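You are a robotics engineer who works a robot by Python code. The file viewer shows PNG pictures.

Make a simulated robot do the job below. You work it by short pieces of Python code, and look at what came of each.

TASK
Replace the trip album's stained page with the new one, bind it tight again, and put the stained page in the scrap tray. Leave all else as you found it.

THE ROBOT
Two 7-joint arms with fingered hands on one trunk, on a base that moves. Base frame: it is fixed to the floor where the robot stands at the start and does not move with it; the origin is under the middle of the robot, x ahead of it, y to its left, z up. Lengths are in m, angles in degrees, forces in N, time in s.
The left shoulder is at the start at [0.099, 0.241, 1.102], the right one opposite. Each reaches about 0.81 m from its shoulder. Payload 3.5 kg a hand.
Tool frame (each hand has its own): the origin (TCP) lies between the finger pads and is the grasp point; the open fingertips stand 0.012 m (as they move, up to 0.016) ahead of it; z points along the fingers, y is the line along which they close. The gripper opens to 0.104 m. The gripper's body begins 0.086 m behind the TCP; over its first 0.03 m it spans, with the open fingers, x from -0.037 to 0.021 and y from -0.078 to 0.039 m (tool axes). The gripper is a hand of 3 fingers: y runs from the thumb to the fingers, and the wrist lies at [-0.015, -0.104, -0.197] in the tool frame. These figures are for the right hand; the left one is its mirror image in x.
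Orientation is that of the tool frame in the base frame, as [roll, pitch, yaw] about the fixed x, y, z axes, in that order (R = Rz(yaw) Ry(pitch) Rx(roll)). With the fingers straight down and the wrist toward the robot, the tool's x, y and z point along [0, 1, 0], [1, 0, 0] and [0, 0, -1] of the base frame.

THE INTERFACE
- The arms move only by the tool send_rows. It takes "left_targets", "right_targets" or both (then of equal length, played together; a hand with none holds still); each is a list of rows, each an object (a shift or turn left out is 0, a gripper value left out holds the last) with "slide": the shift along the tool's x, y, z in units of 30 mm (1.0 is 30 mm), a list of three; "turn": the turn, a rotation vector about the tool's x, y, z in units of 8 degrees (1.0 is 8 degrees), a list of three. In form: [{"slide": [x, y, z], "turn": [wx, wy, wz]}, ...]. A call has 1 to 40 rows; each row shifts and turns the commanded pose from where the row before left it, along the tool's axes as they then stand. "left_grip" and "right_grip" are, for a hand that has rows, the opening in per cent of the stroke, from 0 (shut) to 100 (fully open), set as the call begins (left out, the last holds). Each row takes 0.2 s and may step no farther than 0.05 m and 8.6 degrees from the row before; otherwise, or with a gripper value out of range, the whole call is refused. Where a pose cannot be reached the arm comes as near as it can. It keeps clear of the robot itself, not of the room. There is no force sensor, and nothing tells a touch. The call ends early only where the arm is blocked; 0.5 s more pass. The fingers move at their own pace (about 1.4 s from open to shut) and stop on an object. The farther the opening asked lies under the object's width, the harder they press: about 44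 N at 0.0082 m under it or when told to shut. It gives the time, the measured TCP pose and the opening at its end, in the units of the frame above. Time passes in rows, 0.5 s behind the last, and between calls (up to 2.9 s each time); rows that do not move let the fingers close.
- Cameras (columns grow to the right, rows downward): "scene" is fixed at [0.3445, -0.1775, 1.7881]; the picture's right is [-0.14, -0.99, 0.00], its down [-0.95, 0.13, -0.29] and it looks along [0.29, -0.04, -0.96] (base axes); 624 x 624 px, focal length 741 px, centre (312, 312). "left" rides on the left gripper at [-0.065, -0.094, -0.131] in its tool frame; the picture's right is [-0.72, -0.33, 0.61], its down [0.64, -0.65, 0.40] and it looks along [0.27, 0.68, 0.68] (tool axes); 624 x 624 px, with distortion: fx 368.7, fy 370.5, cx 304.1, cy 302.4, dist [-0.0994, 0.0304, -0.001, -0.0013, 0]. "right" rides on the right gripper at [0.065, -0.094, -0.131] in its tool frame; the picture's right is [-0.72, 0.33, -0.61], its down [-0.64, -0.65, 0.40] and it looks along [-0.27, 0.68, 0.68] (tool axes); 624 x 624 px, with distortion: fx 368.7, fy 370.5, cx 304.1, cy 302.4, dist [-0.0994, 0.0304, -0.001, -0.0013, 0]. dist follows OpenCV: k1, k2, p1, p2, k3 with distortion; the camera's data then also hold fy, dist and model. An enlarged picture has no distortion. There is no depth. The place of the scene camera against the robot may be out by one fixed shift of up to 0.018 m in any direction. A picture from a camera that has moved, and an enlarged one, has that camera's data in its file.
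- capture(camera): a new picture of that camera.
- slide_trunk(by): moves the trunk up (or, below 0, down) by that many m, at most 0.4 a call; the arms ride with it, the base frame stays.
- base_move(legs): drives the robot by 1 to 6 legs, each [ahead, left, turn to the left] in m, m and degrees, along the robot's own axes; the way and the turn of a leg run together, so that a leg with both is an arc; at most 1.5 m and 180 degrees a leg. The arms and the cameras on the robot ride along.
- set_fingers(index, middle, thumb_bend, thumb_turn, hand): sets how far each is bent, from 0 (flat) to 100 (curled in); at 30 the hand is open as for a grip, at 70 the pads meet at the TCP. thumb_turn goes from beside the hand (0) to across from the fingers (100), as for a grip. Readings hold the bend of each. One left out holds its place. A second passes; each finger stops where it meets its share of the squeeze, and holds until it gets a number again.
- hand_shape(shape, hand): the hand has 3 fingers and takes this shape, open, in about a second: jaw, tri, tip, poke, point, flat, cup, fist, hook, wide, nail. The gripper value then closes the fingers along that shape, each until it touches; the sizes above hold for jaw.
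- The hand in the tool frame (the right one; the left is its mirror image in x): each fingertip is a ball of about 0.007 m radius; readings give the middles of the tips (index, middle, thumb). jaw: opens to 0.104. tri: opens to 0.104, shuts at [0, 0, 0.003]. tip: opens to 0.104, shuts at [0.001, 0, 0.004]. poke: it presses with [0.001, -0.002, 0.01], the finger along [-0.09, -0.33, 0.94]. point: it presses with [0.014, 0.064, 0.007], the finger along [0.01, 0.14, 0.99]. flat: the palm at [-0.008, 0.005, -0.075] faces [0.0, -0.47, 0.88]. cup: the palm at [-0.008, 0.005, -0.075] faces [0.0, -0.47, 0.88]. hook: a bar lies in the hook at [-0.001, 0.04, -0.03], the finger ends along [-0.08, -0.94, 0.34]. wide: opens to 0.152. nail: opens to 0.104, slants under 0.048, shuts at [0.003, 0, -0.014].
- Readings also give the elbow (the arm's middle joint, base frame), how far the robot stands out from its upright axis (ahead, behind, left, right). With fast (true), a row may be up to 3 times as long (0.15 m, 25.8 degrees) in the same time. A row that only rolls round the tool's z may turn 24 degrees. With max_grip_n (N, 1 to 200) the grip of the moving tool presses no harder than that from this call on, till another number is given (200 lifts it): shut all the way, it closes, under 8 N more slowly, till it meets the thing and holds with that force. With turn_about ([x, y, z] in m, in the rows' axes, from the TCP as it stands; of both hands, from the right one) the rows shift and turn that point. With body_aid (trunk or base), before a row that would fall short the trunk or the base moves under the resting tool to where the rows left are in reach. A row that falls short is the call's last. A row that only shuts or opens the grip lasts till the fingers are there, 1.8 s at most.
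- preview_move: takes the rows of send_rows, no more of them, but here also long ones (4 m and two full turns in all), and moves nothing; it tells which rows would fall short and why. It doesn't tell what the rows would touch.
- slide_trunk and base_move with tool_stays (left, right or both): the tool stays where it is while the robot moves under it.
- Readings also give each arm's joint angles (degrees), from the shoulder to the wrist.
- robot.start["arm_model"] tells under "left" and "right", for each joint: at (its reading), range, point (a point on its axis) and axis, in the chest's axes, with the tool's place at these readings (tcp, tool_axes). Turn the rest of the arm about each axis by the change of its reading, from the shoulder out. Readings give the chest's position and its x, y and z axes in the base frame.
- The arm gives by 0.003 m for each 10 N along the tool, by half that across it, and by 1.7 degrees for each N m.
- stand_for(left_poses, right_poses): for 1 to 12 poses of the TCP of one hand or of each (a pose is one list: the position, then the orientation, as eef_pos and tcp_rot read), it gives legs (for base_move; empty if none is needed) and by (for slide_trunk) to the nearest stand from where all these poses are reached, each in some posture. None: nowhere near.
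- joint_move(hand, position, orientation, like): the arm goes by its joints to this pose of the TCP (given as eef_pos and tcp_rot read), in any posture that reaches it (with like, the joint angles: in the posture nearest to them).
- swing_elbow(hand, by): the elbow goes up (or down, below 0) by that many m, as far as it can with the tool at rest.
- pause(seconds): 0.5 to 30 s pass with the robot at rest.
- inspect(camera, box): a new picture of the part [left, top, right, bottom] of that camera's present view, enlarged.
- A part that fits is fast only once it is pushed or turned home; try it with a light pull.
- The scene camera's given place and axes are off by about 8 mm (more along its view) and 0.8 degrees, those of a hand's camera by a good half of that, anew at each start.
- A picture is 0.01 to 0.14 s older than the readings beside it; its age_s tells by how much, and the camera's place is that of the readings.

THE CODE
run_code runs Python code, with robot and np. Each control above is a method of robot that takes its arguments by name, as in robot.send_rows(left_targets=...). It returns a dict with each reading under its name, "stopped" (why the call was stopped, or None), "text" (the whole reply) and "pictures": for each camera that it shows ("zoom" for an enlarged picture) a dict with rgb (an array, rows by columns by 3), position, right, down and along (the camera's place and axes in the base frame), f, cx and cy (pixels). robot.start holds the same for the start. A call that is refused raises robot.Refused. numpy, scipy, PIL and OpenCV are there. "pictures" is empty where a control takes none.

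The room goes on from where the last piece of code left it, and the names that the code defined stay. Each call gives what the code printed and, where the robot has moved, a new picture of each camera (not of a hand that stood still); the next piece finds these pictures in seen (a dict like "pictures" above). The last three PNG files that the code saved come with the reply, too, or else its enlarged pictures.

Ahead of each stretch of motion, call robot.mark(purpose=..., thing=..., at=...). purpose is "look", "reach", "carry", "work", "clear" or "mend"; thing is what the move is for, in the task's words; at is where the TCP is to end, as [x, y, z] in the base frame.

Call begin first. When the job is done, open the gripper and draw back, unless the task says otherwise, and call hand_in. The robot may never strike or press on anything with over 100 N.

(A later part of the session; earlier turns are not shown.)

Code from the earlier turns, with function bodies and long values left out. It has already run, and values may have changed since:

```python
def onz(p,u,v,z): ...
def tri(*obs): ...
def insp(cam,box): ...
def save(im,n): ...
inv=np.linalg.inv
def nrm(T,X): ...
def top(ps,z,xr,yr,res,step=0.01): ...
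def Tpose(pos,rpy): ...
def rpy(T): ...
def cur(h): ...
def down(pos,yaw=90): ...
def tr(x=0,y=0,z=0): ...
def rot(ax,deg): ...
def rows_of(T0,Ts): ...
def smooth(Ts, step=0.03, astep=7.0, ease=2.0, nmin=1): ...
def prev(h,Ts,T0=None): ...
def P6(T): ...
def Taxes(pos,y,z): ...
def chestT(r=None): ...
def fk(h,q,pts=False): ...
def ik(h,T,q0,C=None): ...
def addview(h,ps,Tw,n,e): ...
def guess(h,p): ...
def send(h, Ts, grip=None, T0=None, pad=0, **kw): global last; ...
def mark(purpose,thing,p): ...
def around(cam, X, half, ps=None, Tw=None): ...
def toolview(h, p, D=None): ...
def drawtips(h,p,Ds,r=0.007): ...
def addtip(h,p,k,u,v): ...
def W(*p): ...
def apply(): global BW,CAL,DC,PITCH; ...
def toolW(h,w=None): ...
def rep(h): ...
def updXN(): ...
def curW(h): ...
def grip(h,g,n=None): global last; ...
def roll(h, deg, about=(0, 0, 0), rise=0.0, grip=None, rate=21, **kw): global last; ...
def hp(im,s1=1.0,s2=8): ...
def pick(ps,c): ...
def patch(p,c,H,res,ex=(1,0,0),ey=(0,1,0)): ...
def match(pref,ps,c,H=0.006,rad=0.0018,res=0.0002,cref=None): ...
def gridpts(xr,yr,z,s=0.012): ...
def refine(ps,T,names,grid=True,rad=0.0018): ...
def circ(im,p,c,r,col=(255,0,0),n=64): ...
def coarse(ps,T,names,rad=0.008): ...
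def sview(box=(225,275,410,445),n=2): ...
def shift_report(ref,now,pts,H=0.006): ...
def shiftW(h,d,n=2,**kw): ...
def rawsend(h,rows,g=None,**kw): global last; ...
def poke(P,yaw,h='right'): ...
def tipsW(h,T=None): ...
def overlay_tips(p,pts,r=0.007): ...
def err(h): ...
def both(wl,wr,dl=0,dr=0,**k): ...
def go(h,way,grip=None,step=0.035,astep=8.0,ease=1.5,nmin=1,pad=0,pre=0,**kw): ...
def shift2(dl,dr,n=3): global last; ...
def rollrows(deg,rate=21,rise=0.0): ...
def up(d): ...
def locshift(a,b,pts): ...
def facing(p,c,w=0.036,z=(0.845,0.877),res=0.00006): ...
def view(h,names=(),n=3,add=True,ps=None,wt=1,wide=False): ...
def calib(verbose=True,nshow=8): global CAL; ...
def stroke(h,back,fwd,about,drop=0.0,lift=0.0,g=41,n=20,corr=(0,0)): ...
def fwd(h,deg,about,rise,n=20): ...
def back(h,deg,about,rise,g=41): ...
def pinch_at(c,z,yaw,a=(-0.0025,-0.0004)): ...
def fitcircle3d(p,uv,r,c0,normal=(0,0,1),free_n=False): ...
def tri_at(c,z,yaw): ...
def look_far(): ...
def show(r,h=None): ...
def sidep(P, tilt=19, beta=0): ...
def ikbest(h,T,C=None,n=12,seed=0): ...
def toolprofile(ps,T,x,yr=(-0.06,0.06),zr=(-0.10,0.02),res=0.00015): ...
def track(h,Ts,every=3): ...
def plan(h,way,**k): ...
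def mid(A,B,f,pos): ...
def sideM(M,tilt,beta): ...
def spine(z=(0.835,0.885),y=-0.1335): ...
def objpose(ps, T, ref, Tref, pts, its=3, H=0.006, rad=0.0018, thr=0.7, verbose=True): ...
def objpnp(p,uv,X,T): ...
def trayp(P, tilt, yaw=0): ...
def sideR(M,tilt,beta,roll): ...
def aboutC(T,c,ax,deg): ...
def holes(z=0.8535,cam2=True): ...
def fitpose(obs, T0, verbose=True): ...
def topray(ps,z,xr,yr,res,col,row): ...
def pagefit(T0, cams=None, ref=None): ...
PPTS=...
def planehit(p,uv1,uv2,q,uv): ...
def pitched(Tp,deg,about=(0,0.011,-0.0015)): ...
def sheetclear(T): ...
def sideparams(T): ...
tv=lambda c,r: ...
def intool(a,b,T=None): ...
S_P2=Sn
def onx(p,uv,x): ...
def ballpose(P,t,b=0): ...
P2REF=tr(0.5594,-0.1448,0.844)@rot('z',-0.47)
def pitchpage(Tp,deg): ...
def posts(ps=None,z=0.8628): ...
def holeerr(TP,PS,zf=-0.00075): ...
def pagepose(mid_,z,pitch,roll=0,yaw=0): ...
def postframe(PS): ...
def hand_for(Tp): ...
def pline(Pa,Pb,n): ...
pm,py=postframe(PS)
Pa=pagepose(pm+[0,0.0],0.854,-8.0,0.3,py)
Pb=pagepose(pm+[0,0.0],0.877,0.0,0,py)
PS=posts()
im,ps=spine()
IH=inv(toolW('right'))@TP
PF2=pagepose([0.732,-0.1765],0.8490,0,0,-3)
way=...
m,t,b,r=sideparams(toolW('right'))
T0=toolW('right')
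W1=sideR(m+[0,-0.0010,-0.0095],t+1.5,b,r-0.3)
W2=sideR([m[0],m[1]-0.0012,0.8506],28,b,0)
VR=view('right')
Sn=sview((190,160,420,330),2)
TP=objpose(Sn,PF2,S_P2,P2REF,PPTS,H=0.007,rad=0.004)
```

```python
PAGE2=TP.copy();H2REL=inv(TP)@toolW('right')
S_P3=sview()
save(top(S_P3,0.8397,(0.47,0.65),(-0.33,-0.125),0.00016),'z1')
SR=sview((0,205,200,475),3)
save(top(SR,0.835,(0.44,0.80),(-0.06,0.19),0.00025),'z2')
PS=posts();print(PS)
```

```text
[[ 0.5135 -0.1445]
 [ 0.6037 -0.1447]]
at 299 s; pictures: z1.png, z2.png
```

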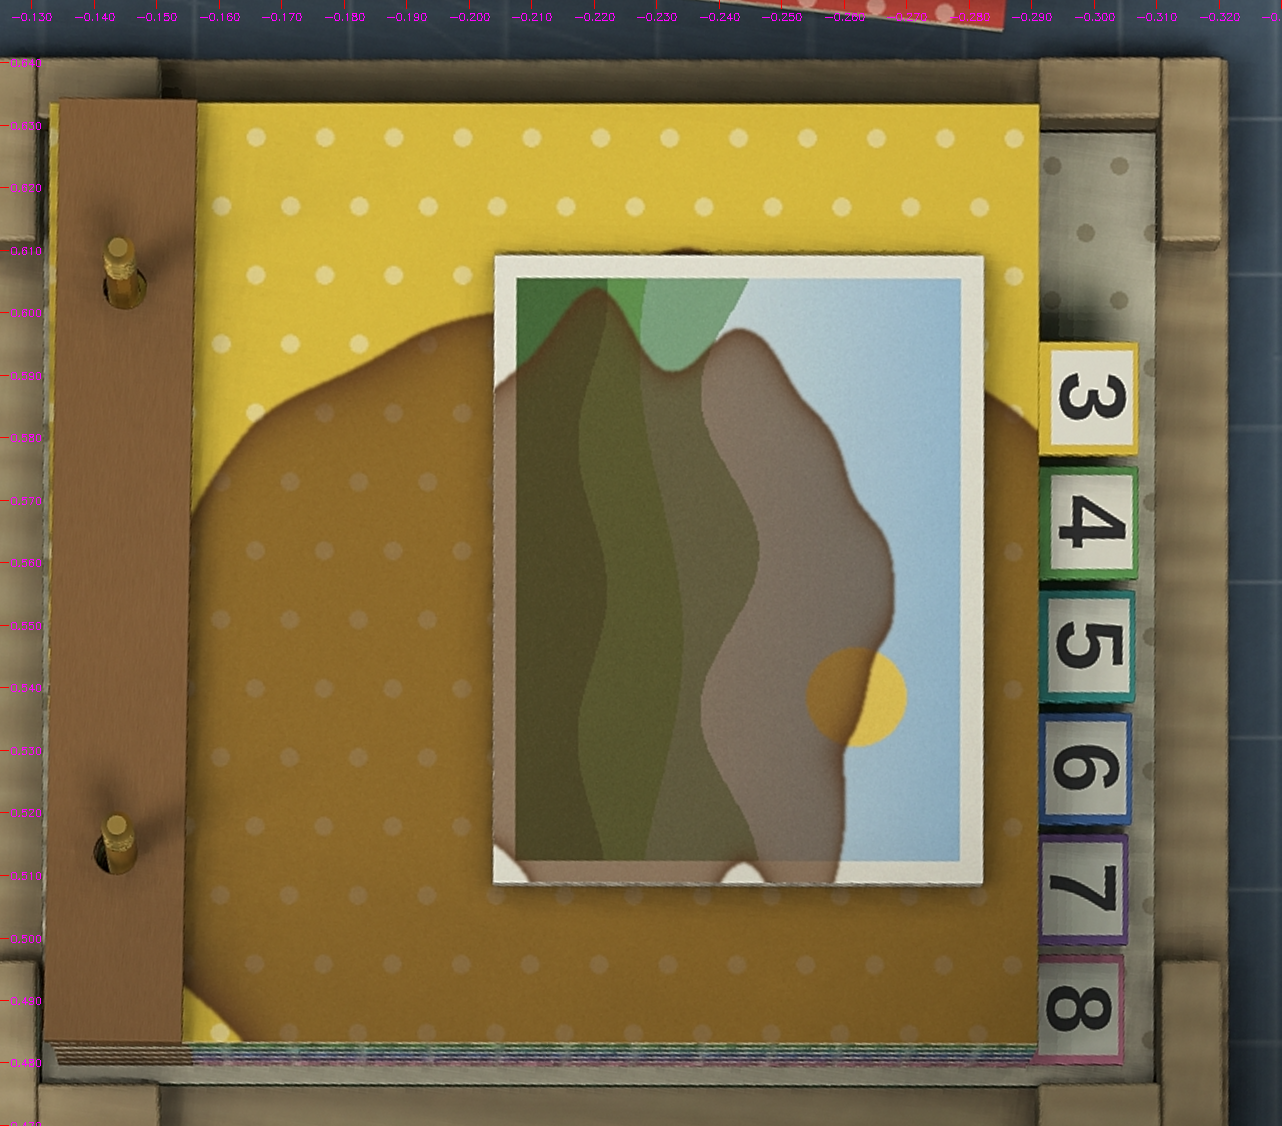

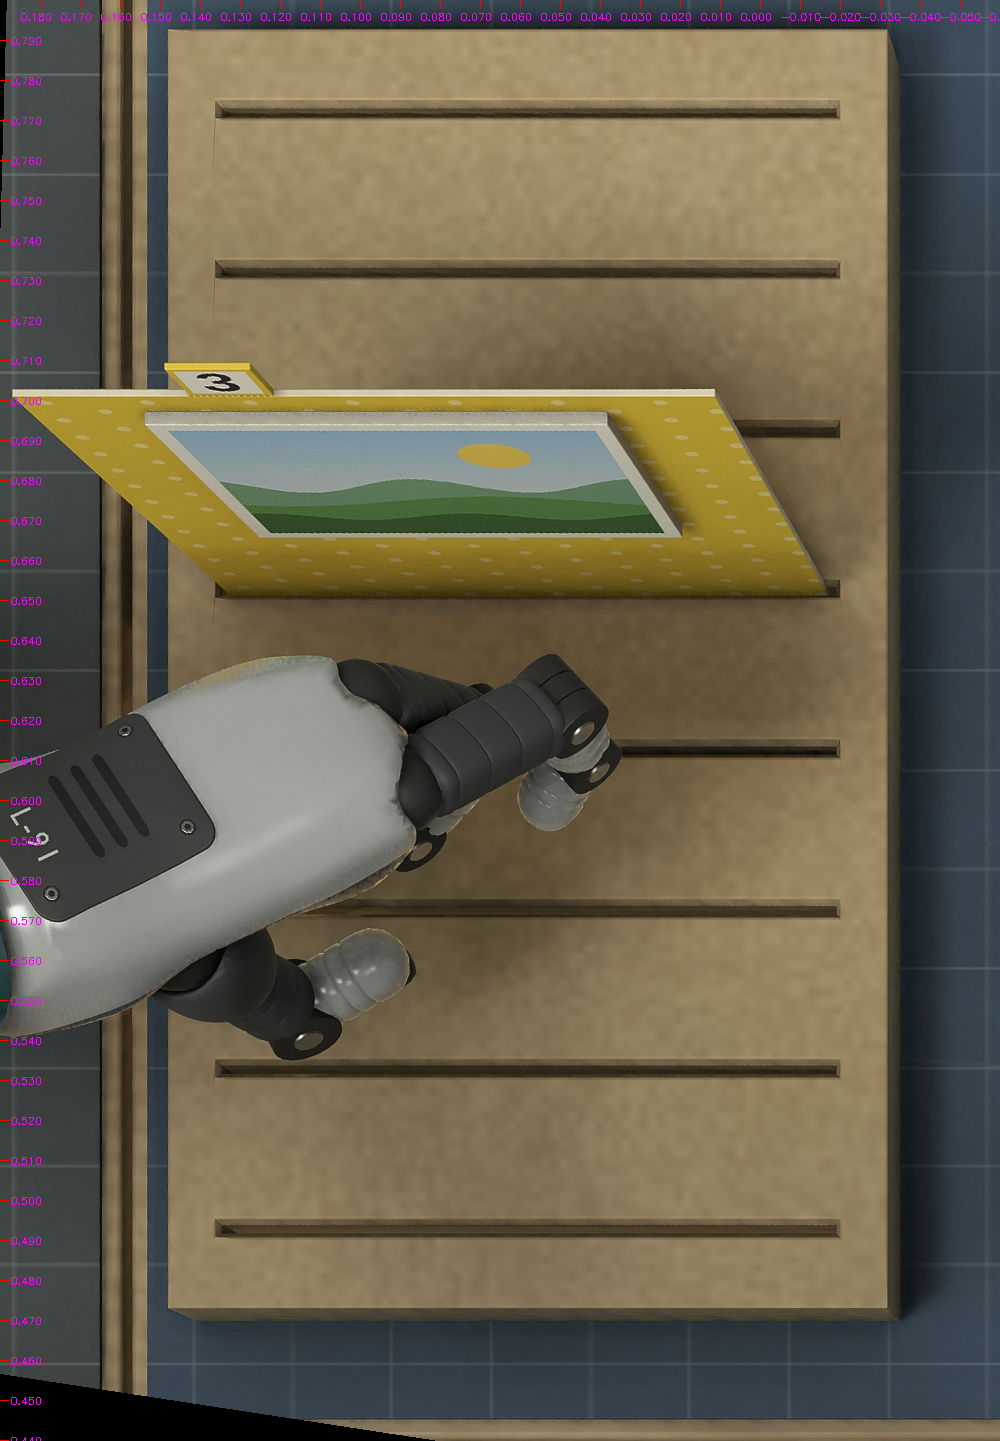

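```python
P3REF=tr(0.5585,-0.1442,0.8397)@rot('z',-0.07);SP3=tr(0.5582,-0.1444,0.8426)@rot('z',-0.88)
MB=np.array([-0.0112,0.0175,0.004])
T0=toolW('right');d=np.array([-np.sin(np.radians(4)),-np.cos(np.radians(4)),0])
A0=ballpose([0.5865,-0.3205,0.8305],40,0)
wr=[tr(*(d*0.010+[0,0,-0.001]))@T0,tr(*(d*0.022+[0,0,0.0005]))@T0,ballpose([0.66,-0.342,0.840],35,2),ballpose([0.60,-0.331,0.834],39,0),A0]
LH=pinch_at([0.5582,-0.1444],0.8520,-0.9)
wl=[mid(curW('left'),LH,0.65,[0.556,-0.07,0.905]),tr(0,0.004,0.025)@LH,LH]
a,b,ra,rb=both(wl,wr,step=0.022,astep=5,ease=2)
print(len(a),robot.preview_move(left_targets=ra,right_targets=rb)['text'][:300]);print(track('left',a,4))
```

```text
13 every row is in reach
left fingertips at the last pose, as now bent (base frame): [[0.567, -0.174, 0.855], [0.577, -0.141, 0.888], [0.567, -0.115, 0.856]]
right fingertips at the last pose, as now bent (base frame): [[0.612, -0.315, 0.823], [0.595, -0.315, 0.824], [0.606, -0.298, 0.845]]
0 [0.562 0.047 0.895] [ 85.  62. -86. 136.  55. -34.  31.] 0.0 8
4 [ 0.557 -0.029  0.905] [ 79.  40. -72. 126.  67. -55.  15.] 0.0 18
8 [ 0.558 -0.112  0.897] [ 87.  20. -78. 108.  76. -60.   2.] 0.0 36
12 [ 0.561 -0.145  0.852] [ 85.  11. -81.  96.  78. -60.  -8.] 0.0 34
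8.35572102455123
at 299 s; pictures: scene
```

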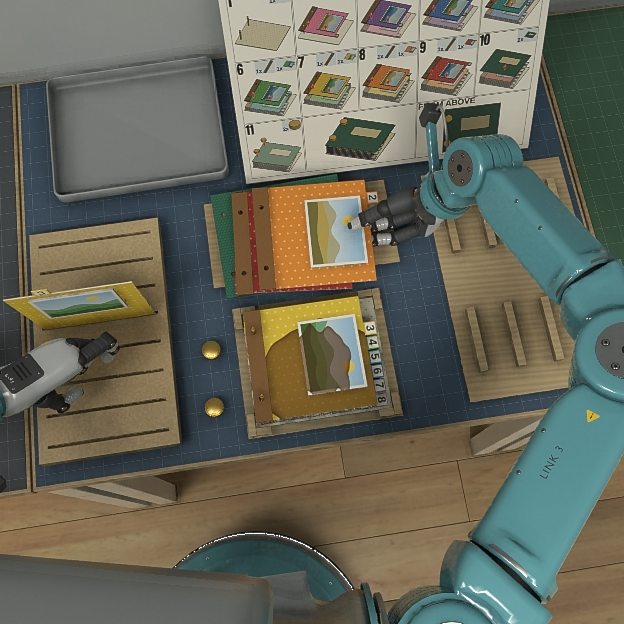

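```python
mark('reach','spacer on the stained page',tr(0,0,-0.0157)@LH)
last=robot.send_rows(left_targets=ra,right_targets=rb,left_grip=36.0,right_grip=20.0,max_grip_n=30);show(last)
VR=view('right');VL=view('left')
print(tipsW('left').round(4),tipsW('right').round(4))
r_=around('right',[0.558,-0.145,0.855],40,VR);save(r_['rgb'],'z1')
l=around('left',[0.558,-0.145,0.853],70,VL);save(l['rgb'],'z2')
```

```text
left W [ 0.5612 -0.1456  0.852 ] [-179.91   -0.02   -0.84] w 0.0367 nail [66.0, 93.0, 46.0, 100.0] q [102.4, 10.2, -102.7, 96.0, 92.4, -40.6, -6.2] 
   tips [[-0.0013, 0.0254, -0.0144], [0.0093, -0.0043, -0.0462], [-0.0012, -0.0257, -0.0149]]
right W [ 0.596  -0.3116  0.8465] [-129.77    0.06   -0.12] w 0.0182 jaw [61.0, 62.0, 63.0, 100.0] q [113.2, 68.0, -115.3, 109.8, 99.7, -65.9, 126.6] 
   tips [[0.0064, 0.0186, 0.0042], [-0.011, 0.0173, 0.0044], [-0.0008, -0.018, 0.0031]]
t 302.4 stopped None chest [0.2123, -0.0399, 1.1108]
right pts 0 23 med 0.75 max 1.32 mrad vs guess: deg [-0.17  0.1  -0.05] mm [ 1.1 -0.6  0.1]
tool by camera [ 0.5965 -0.3121  0.8469] [-129.7     0.25   -0.07]
left pts 0 40 med 0.57 max 2.89 mrad vs guess: deg [ 0.06  0.05 -0.04] mm [ 1.7 -0.5  0.4]
tool by camera [ 0.5626 -0.1462  0.8524] [-179.93    0.06   -0.86]
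[[ 0.561  -0.1716  0.8667]
 [ 0.572  -0.1421  0.8985]
 [ 0.5618 -0.1205  0.8673]] [[ 0.6029 -0.3207  0.8299]
 [ 0.5855 -0.3197  0.8308]
 [ 0.5958 -0.2982  0.8588]]
at 303 s; pictures: scene, right, left, z1.png, z2.png
```

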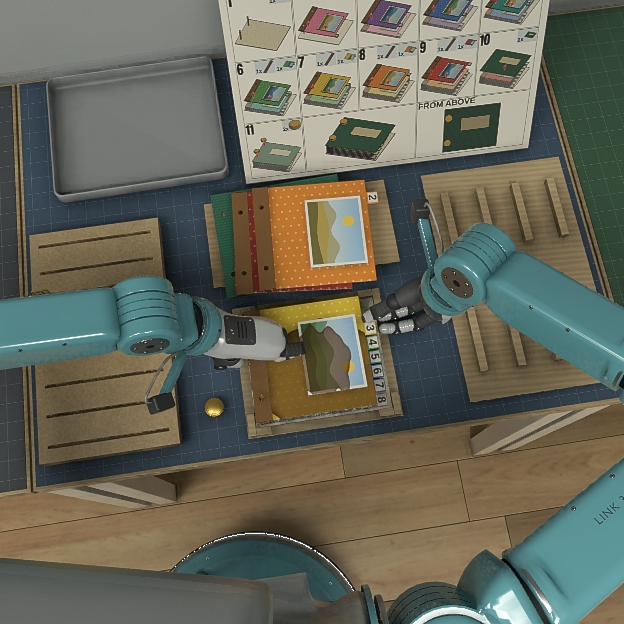

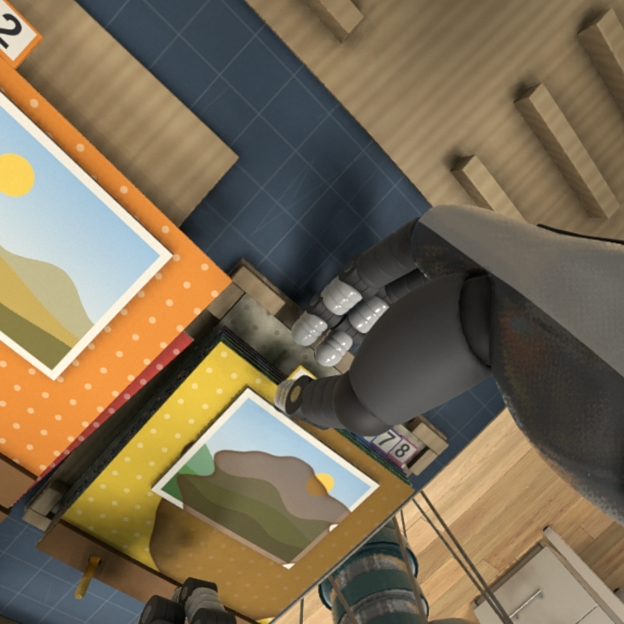

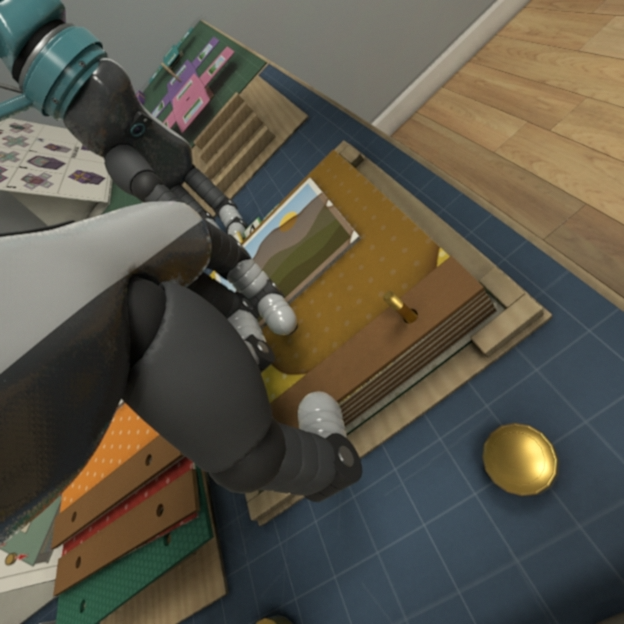

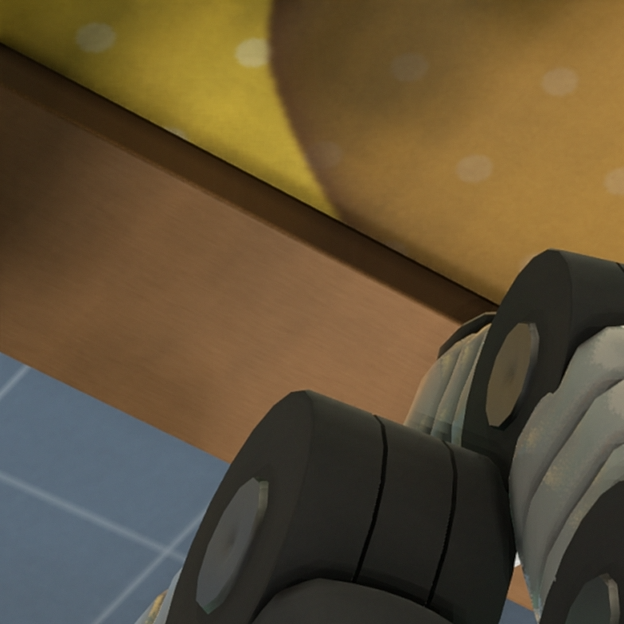

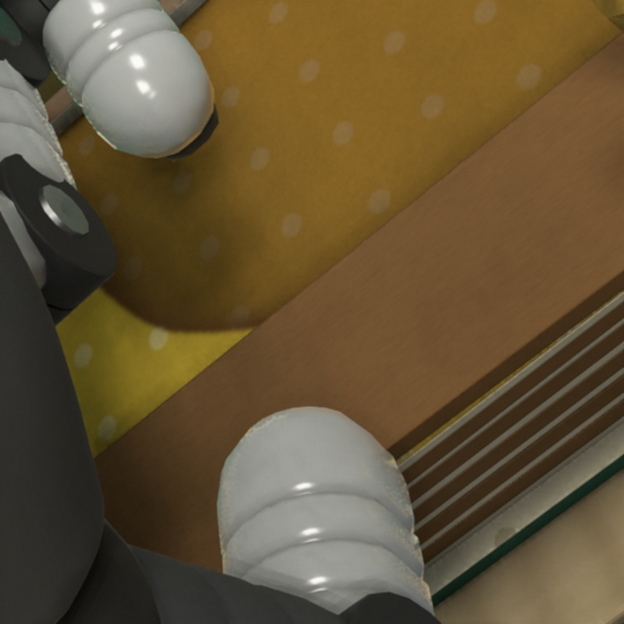

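```python
LG=pinch_at([0.5582,-0.1444],0.8361,-0.9,a=(-0.0013,-0.0002))
go('left',[tr(0,0,0.008)@LG,LG],step=0.007,ease=1)
VL=view('left')
print(tipsW('left').round(4))
r_=around('right',[0.558,-0.150,0.842],32,VR);save(r_['rgb'],'z1')
l=around('left',[0.558,-0.145,0.843],60,VL);save(l['rgb'],'z2')
```

```text
4 rows
left W [ 0.5591 -0.1443  0.8357] [-179.98    0.07   -0.88] w 0.0367 nail [66.0, 93.0, 46.0, 100.0] q [102.1, 10.0, -104.7, 96.1, 91.3, -38.5, -5.5] 
   tips [[-0.0013, 0.0254, -0.0144], [0.0093, -0.0043, -0.0462], [-0.0012, -0.0257, -0.0149]]
t 303.7 stopped None chest [0.2142, -0.0399, 1.1076]
left pts 0 37 med 0.41 max 2.93 mrad vs guess: deg [-0.08  0.02 -0.01] mm [ 1.3 -1.2  1.2]
tool by camera [ 0.5605 -0.1452  0.8368] [-179.91    0.06   -0.83]
[[ 0.5589 -0.1706  0.8512]
 [ 0.5699 -0.1411  0.883 ]
 [ 0.5597 -0.1195  0.8518]]
at 304 s; pictures: scene, left, z1.png, z2.png
```

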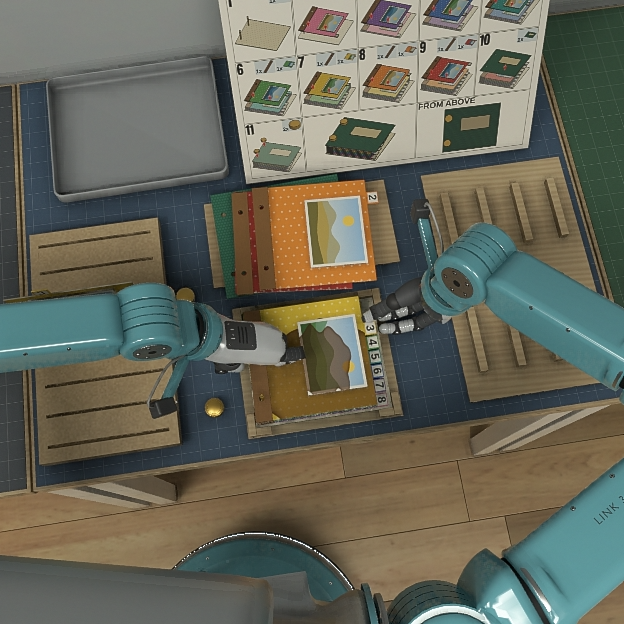

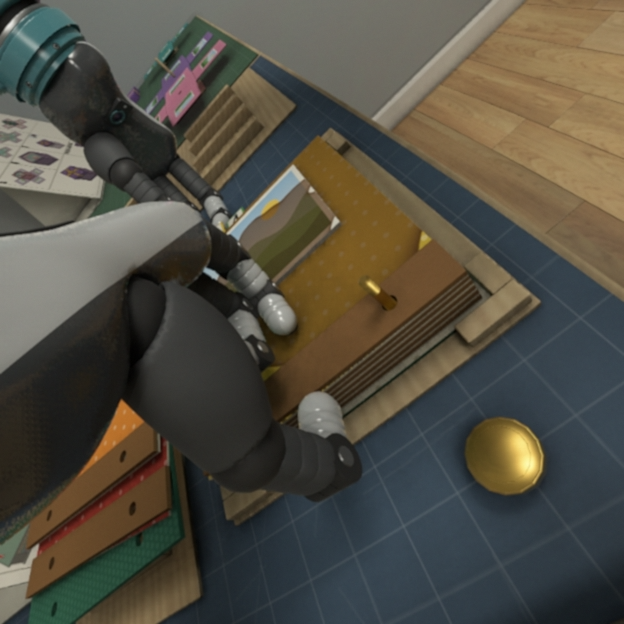

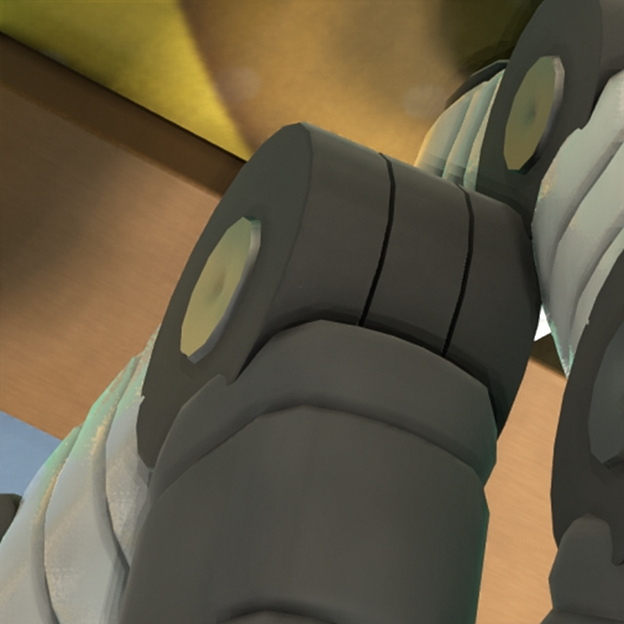

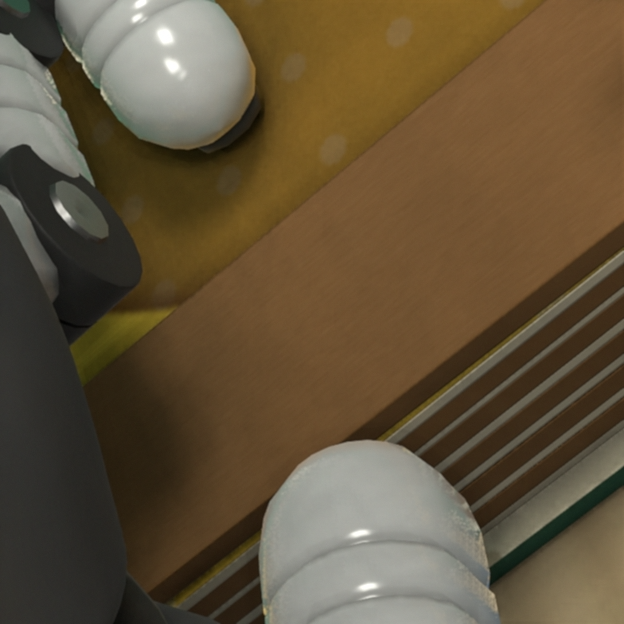

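```python
r_=around('right',[0.559,-0.168,0.843],14,VR);l=around('left',[0.559,-0.168,0.844],22,VL)
im1=r_['rgb'].copy();im2=l['rgb'].copy()
for p,im in ((r_,im1),(l,im2)):
    c=tipsW('left')[0]
    im[:]=overlay_tips(dict(p,rgb=im),[c])
save(np.hstack([im1,im2]),'z1')
```

```text
at 304 s; pictures: z1.png
```

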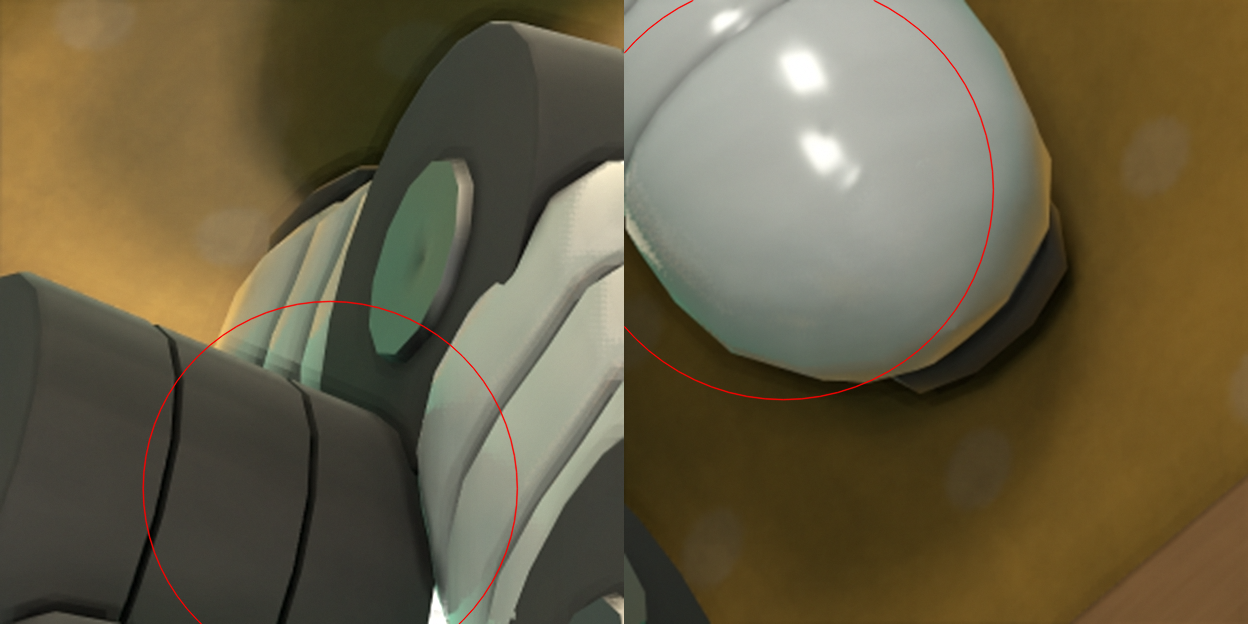

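```python
print(tri((r_,272,240),(l,298,392)),tri((r_,300,200),(l,298,392)))
for uv in [(298,392),(405,332),(443,268),(430,205)]:
    print([onz(l,*uv,z).round(4) for z in (0.8397,0.842)])
for uv in [(272,240),(300,200),(355,168)]:
    print([onz(r_,*uv,z).round(4) for z in (0.8397,0.842)])
print('ball',tri((l,215,162),(r_,405,372)))
```

```text
(array([ 0.562 , -0.1685,  0.8416]), [0.1, 0.1]) (array([ 0.5621, -0.1695,  0.8407]), [0.3, 0.3])
[array([ 0.5629, -0.1703,  0.8397]), array([ 0.5617, -0.1682,  0.842 ])]
[array([ 0.5582, -0.1691,  0.8397]), array([ 0.5571, -0.1669,  0.842 ])]
[array([ 0.5559, -0.1702,  0.8397]), array([ 0.5548, -0.168 ,  0.842 ])]
[array([ 0.5553, -0.1729,  0.8397]), array([ 0.5543, -0.1706,  0.842 ])]
[array([ 0.5609, -0.1665,  0.8397]), array([ 0.5623, -0.1689,  0.842 ])]
[array([ 0.5613, -0.1686,  0.8397]), array([ 0.5627, -0.1711,  0.842 ])]
[array([ 0.5605, -0.171 ,  0.8397]), array([ 0.5619, -0.1734,  0.842 ])]
ball (array([ 0.5581, -0.1731,  0.8481]), [0.1, 0.1])
at 304 s; pictures: none, as the robot has not moved
```

```python
c=tipsW('left')[2]
s=around('scene',c,14);l=around('left',c,40,VL)
save(np.hstack([overlay_tips(s,[c]),overlay_tips(l,[c])]),'z1');print(c)
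```

```text
[ 0.5597 -0.1195  0.8518]
at 304 s; pictures: z1.png
```

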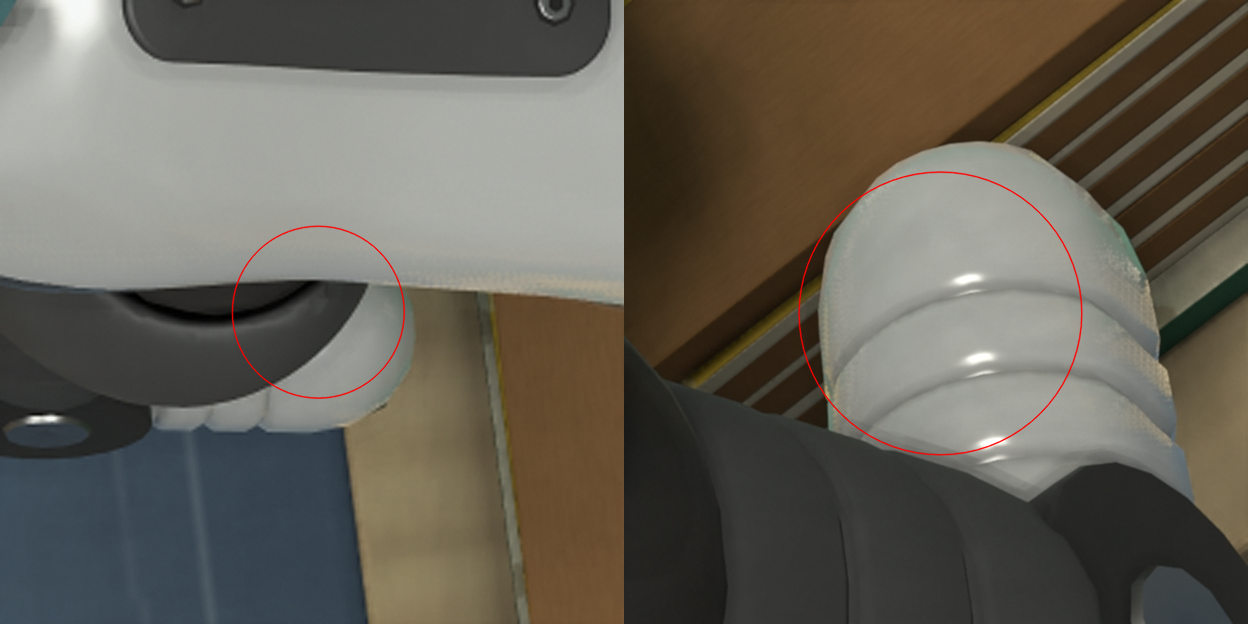

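```python
go('left',[tr(0,0.0018,-0.0007)@toolW('left')],nmin=1)
grip('left',0,5)
VL=view('left')
print(tipsW('left').round(4))
l=around('left',[0.558,-0.145,0.843],60,VL);save(l['rgb'],'z2')
save(holes(0.8426),'z1')
```

```text
1 rows
left W [ 0.5603 -0.1424  0.8359] [179.97  -0.03  -0.8 ] w 0.0367 nail [66.0, 93.0, 46.0, 100.0] q [102.0, 10.3, -104.8, 96.3, 91.2, -38.4, -5.7] 
   tips [[-0.0013, 0.0254, -0.0144], [0.0093, -0.0043, -0.0462], [-0.0012, -0.0257, -0.0149]]
t 304.1 stopped None chest [0.2142, -0.0398, 1.1076]
left W [ 0.5602 -0.1429  0.8364] [179.96  -0.04  -0.79] w 0.0152 nail [73.0, 96.0, 50.0, 100.0] q [102.1, 10.3, -104.8, 96.3, 91.3, -38.4, -5.6] 
   tips [[-0.0026, 0.0147, -0.0137], [0.0088, -0.0037, -0.0525], [-0.0017, -0.0179, -0.0145]]
t 305.9 stopped None chest [0.2141, -0.04, 1.1077]
left pts 0 39 med 0.60 max 2.84 mrad vs guess: deg [-0.02  0.13  0.  ] mm [ 1.1 -1.  -0.6]
tool by camera [ 0.561  -0.1437  0.8355] [-179.94    0.04   -0.83]
[[ 0.5582 -0.1584  0.8492]
 [ 0.5699 -0.1402  0.888 ]
 [ 0.5596 -0.1258  0.85  ]]
at 306 s; pictures: scene, left, z2.png, z1.png
```

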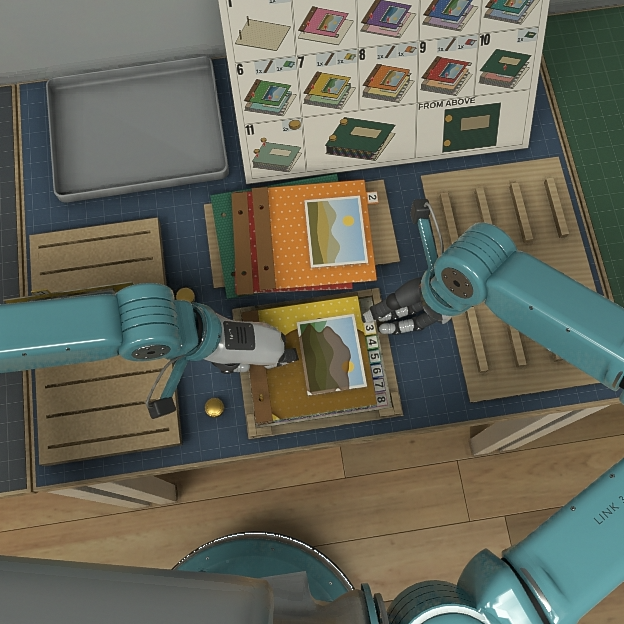

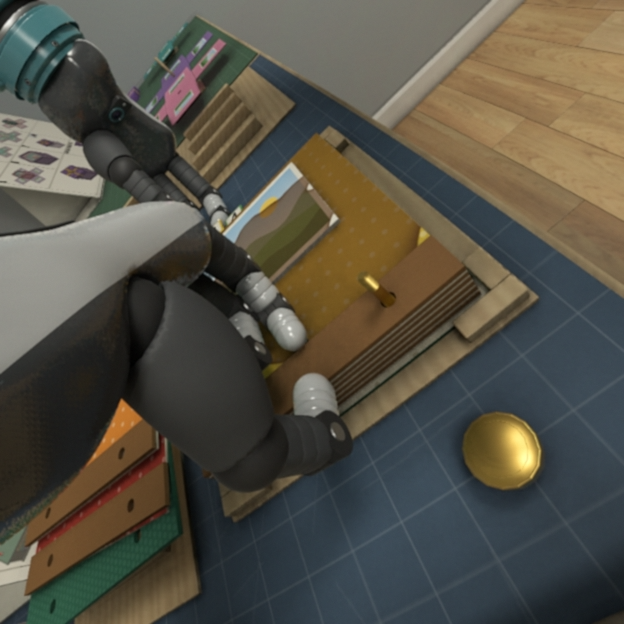

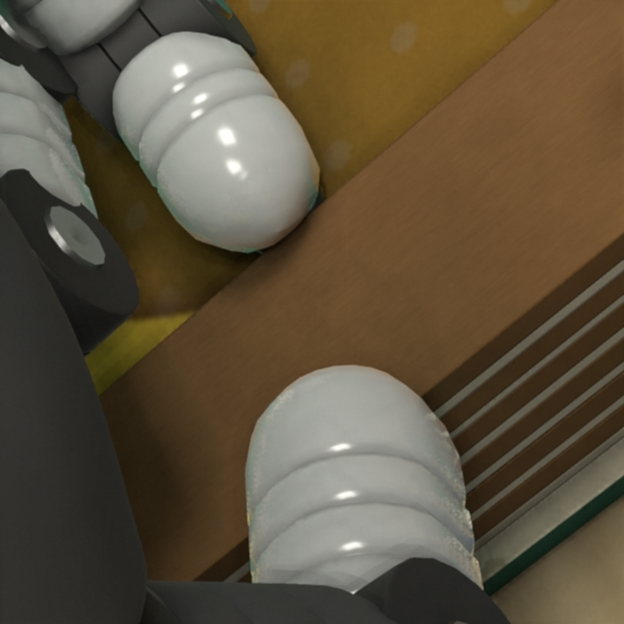

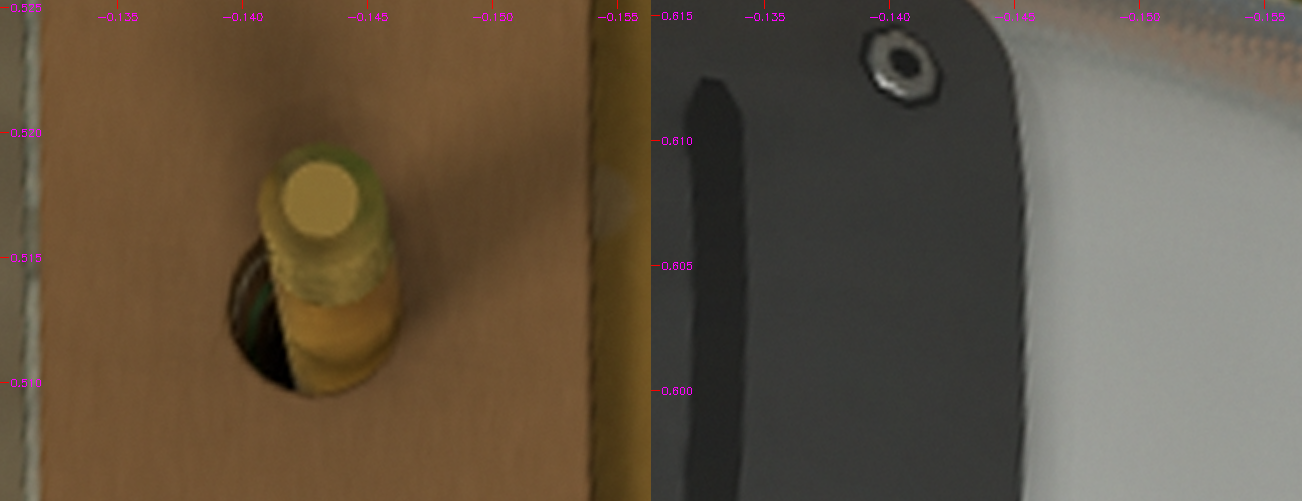

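```python
mark('carry','spacer on the stained page',[0.56,0.05,0.90])
T0=toolW('left')
send('left',[tr(0,-0.0013,0.0005)@T0,tr(0,-0.0013,0.006)@T0],T0=T0)
VL=view('left')
l=around('left',[0.535,-0.145,0.846],90,VL);save(l['rgb'],'z2')
r_=around('right',[0.604,-0.145,0.850],40,VR);save(r_['rgb'],'z3')
save(holes(0.8486),'z1')
```

```text
left W [ 0.5588 -0.1452  0.8416] [-179.98   -0.06   -0.81] w 0.0146 nail [73.0, 99.0, 50.0, 100.0] q [102.6, 10.3, -104.2, 96.5, 91.7, -39.1, -5.4] 
   tips [[-0.0037, 0.0148, -0.0118], [0.0087, -0.0038, -0.0561], [-0.0017, -0.0179, -0.0145]]
t 306.8 stopped None chest [0.2142, -0.0399, 1.1076]
left pts 0 40 med 0.61 max 3.07 mrad vs guess: deg [-0.01  0.14 -0.02] mm [ 2.2  0.4 -0.1]
tool by camera [ 0.5607 -0.1446  0.8412] [-179.89    0.04   -0.85]
at 307 s; pictures: scene, left, z2.png, z3.png, z1.png
```

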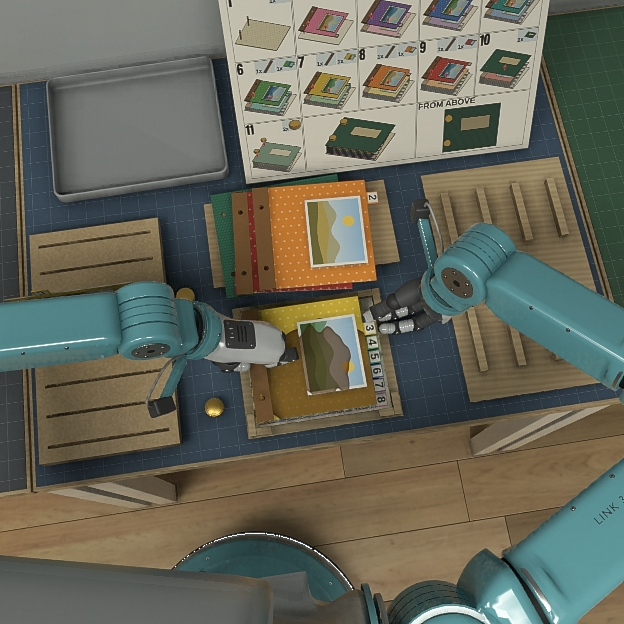

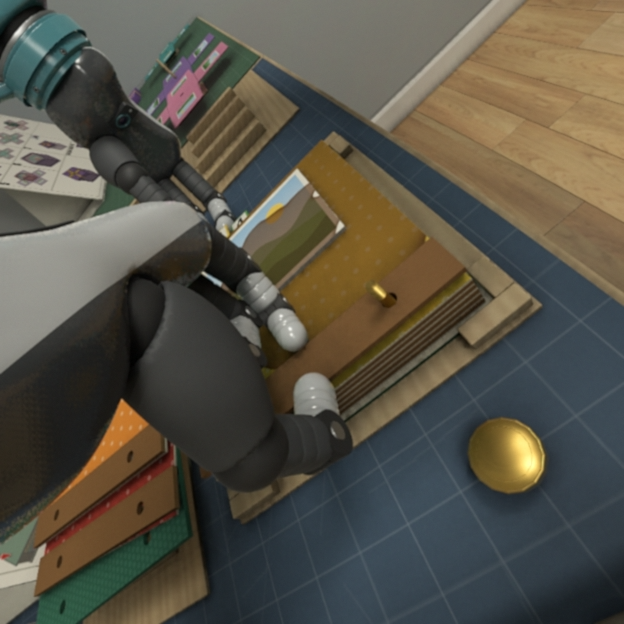

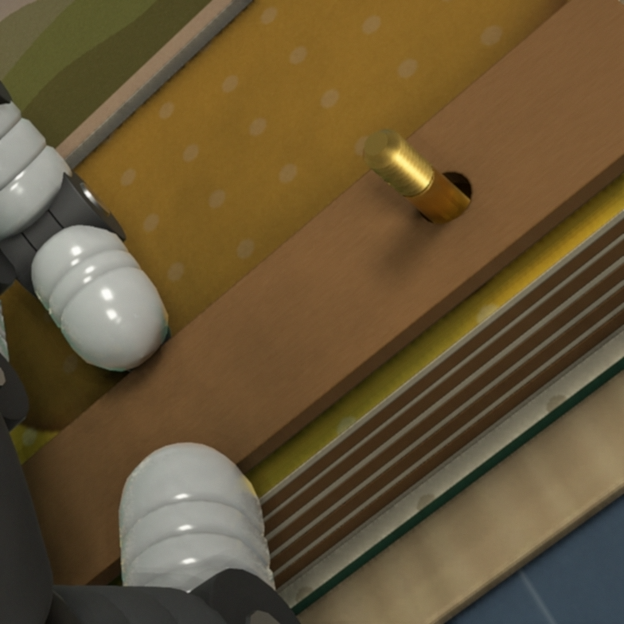

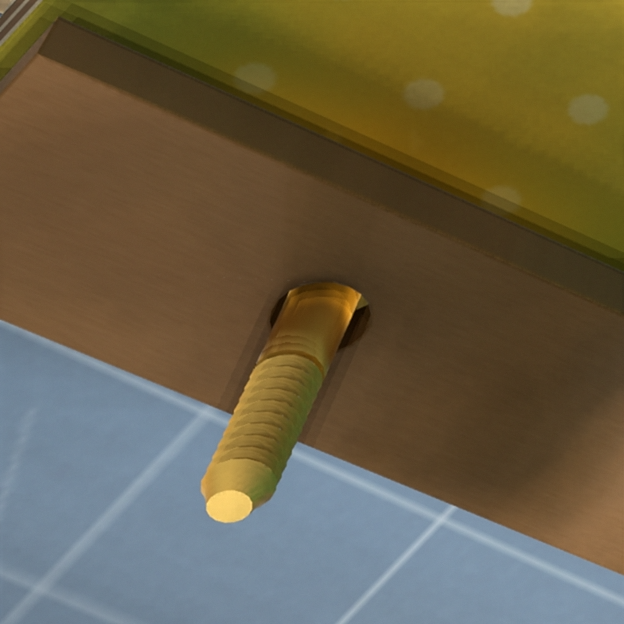

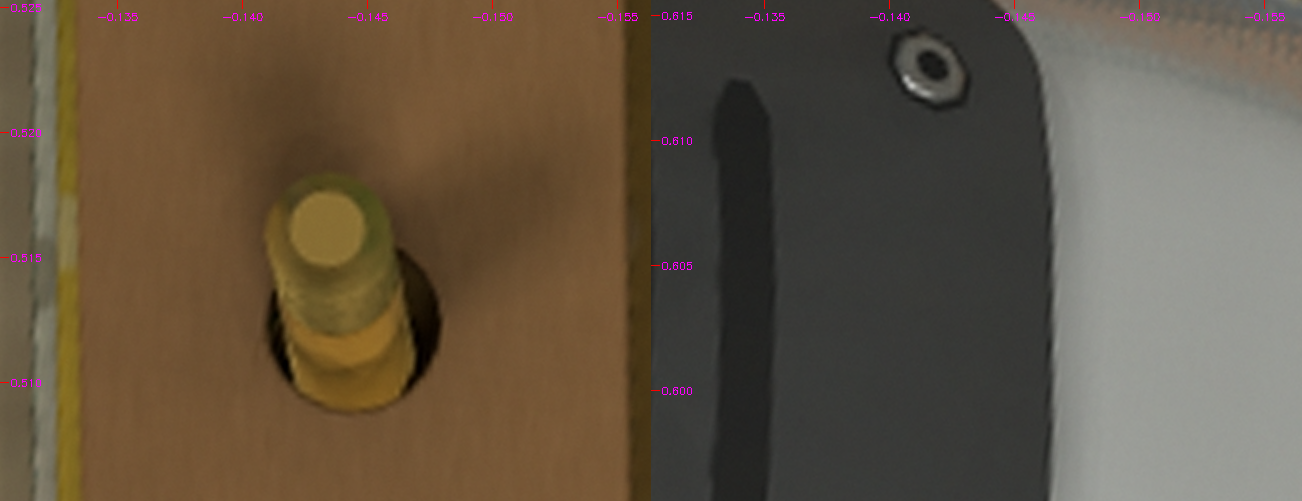

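```python
MB=np.array([-0.0112,0.0146,0.004])
Tl=toolW('left');Tr=toolW('right')
a=[tr(0.0004,0.0002,z)@Tl for z in (0.004,0.011,0.018,0.025,0.029)]
A1=ballpose([0.5865,-0.3025,0.8297],40,0)
b=smooth([Tr,A1],0.006,4,1,nmin=4);b=[Tr]*(5-len(b))+b;print(len(a),len(b))
last=robot.send_rows(left_targets=rows_of(Tl,a),right_targets=rows_of(Tr,b),right_grip=14.0);show(last)
VR=view('right');VL=view('left')
print(tipsW('right').round(4))
l=around('left',[0.535,-0.145,0.866],110,VL);save(l['rgb'],'z2')
s=around('scene',[0.586,-0.305,0.84],24);save(top([s],0.8335,(0.56,0.62),(-0.345,-0.285),0.00008),'z1')
```

```text
5 5
left W [ 0.5592 -0.1437  0.8702] [-179.98    0.03   -0.79] w 0.0145 nail [73.0, 99.0, 50.0, 100.0] q [105.4, 11.2, -101.5, 98.2, 94.1, -41.9, -5.0] 
   tips [[-0.0037, 0.0148, -0.0118], [0.0087, -0.0038, -0.0561], [-0.0017, -0.0179, -0.0145]]
right W [ 0.5982 -0.2959  0.8437] [-130.38   -0.33   -0.07] w 0.0146 jaw [65.0, 64.0, 64.0, 100.0] q [115.7, 65.4, -118.1, 111.3, 99.0, -64.0, 130.3] 
   tips [[0.0059, 0.0139, 0.0042], [-0.0111, 0.0154, 0.0039], [-0.0001, -0.0161, 0.0034]]
t 308.3 stopped None chest [0.2145, -0.0397, 1.107]
right pts 0 16 med 0.80 max 1.19 mrad vs guess: deg [-0.14  0.   -0.07] mm [ 1.1 -0.1 -1.3]
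tool by camera [ 0.599  -0.2958  0.8427] [-130.26   -0.24   -0.02]
left pts 0 43 med 0.48 max 2.38 mrad vs guess: deg [-0.02  0.03  0.06] mm [0.9 0.1 0.4]
tool by camera [ 0.5601 -0.1435  0.8706] [-179.93   -0.01   -0.83]
[[ 0.605  -0.3016  0.8294]
 [ 0.588  -0.3027  0.8283]
 [ 0.5989 -0.2828  0.8527]]
at 308 s; pictures: scene, right, left, z2.png, z1.png
```

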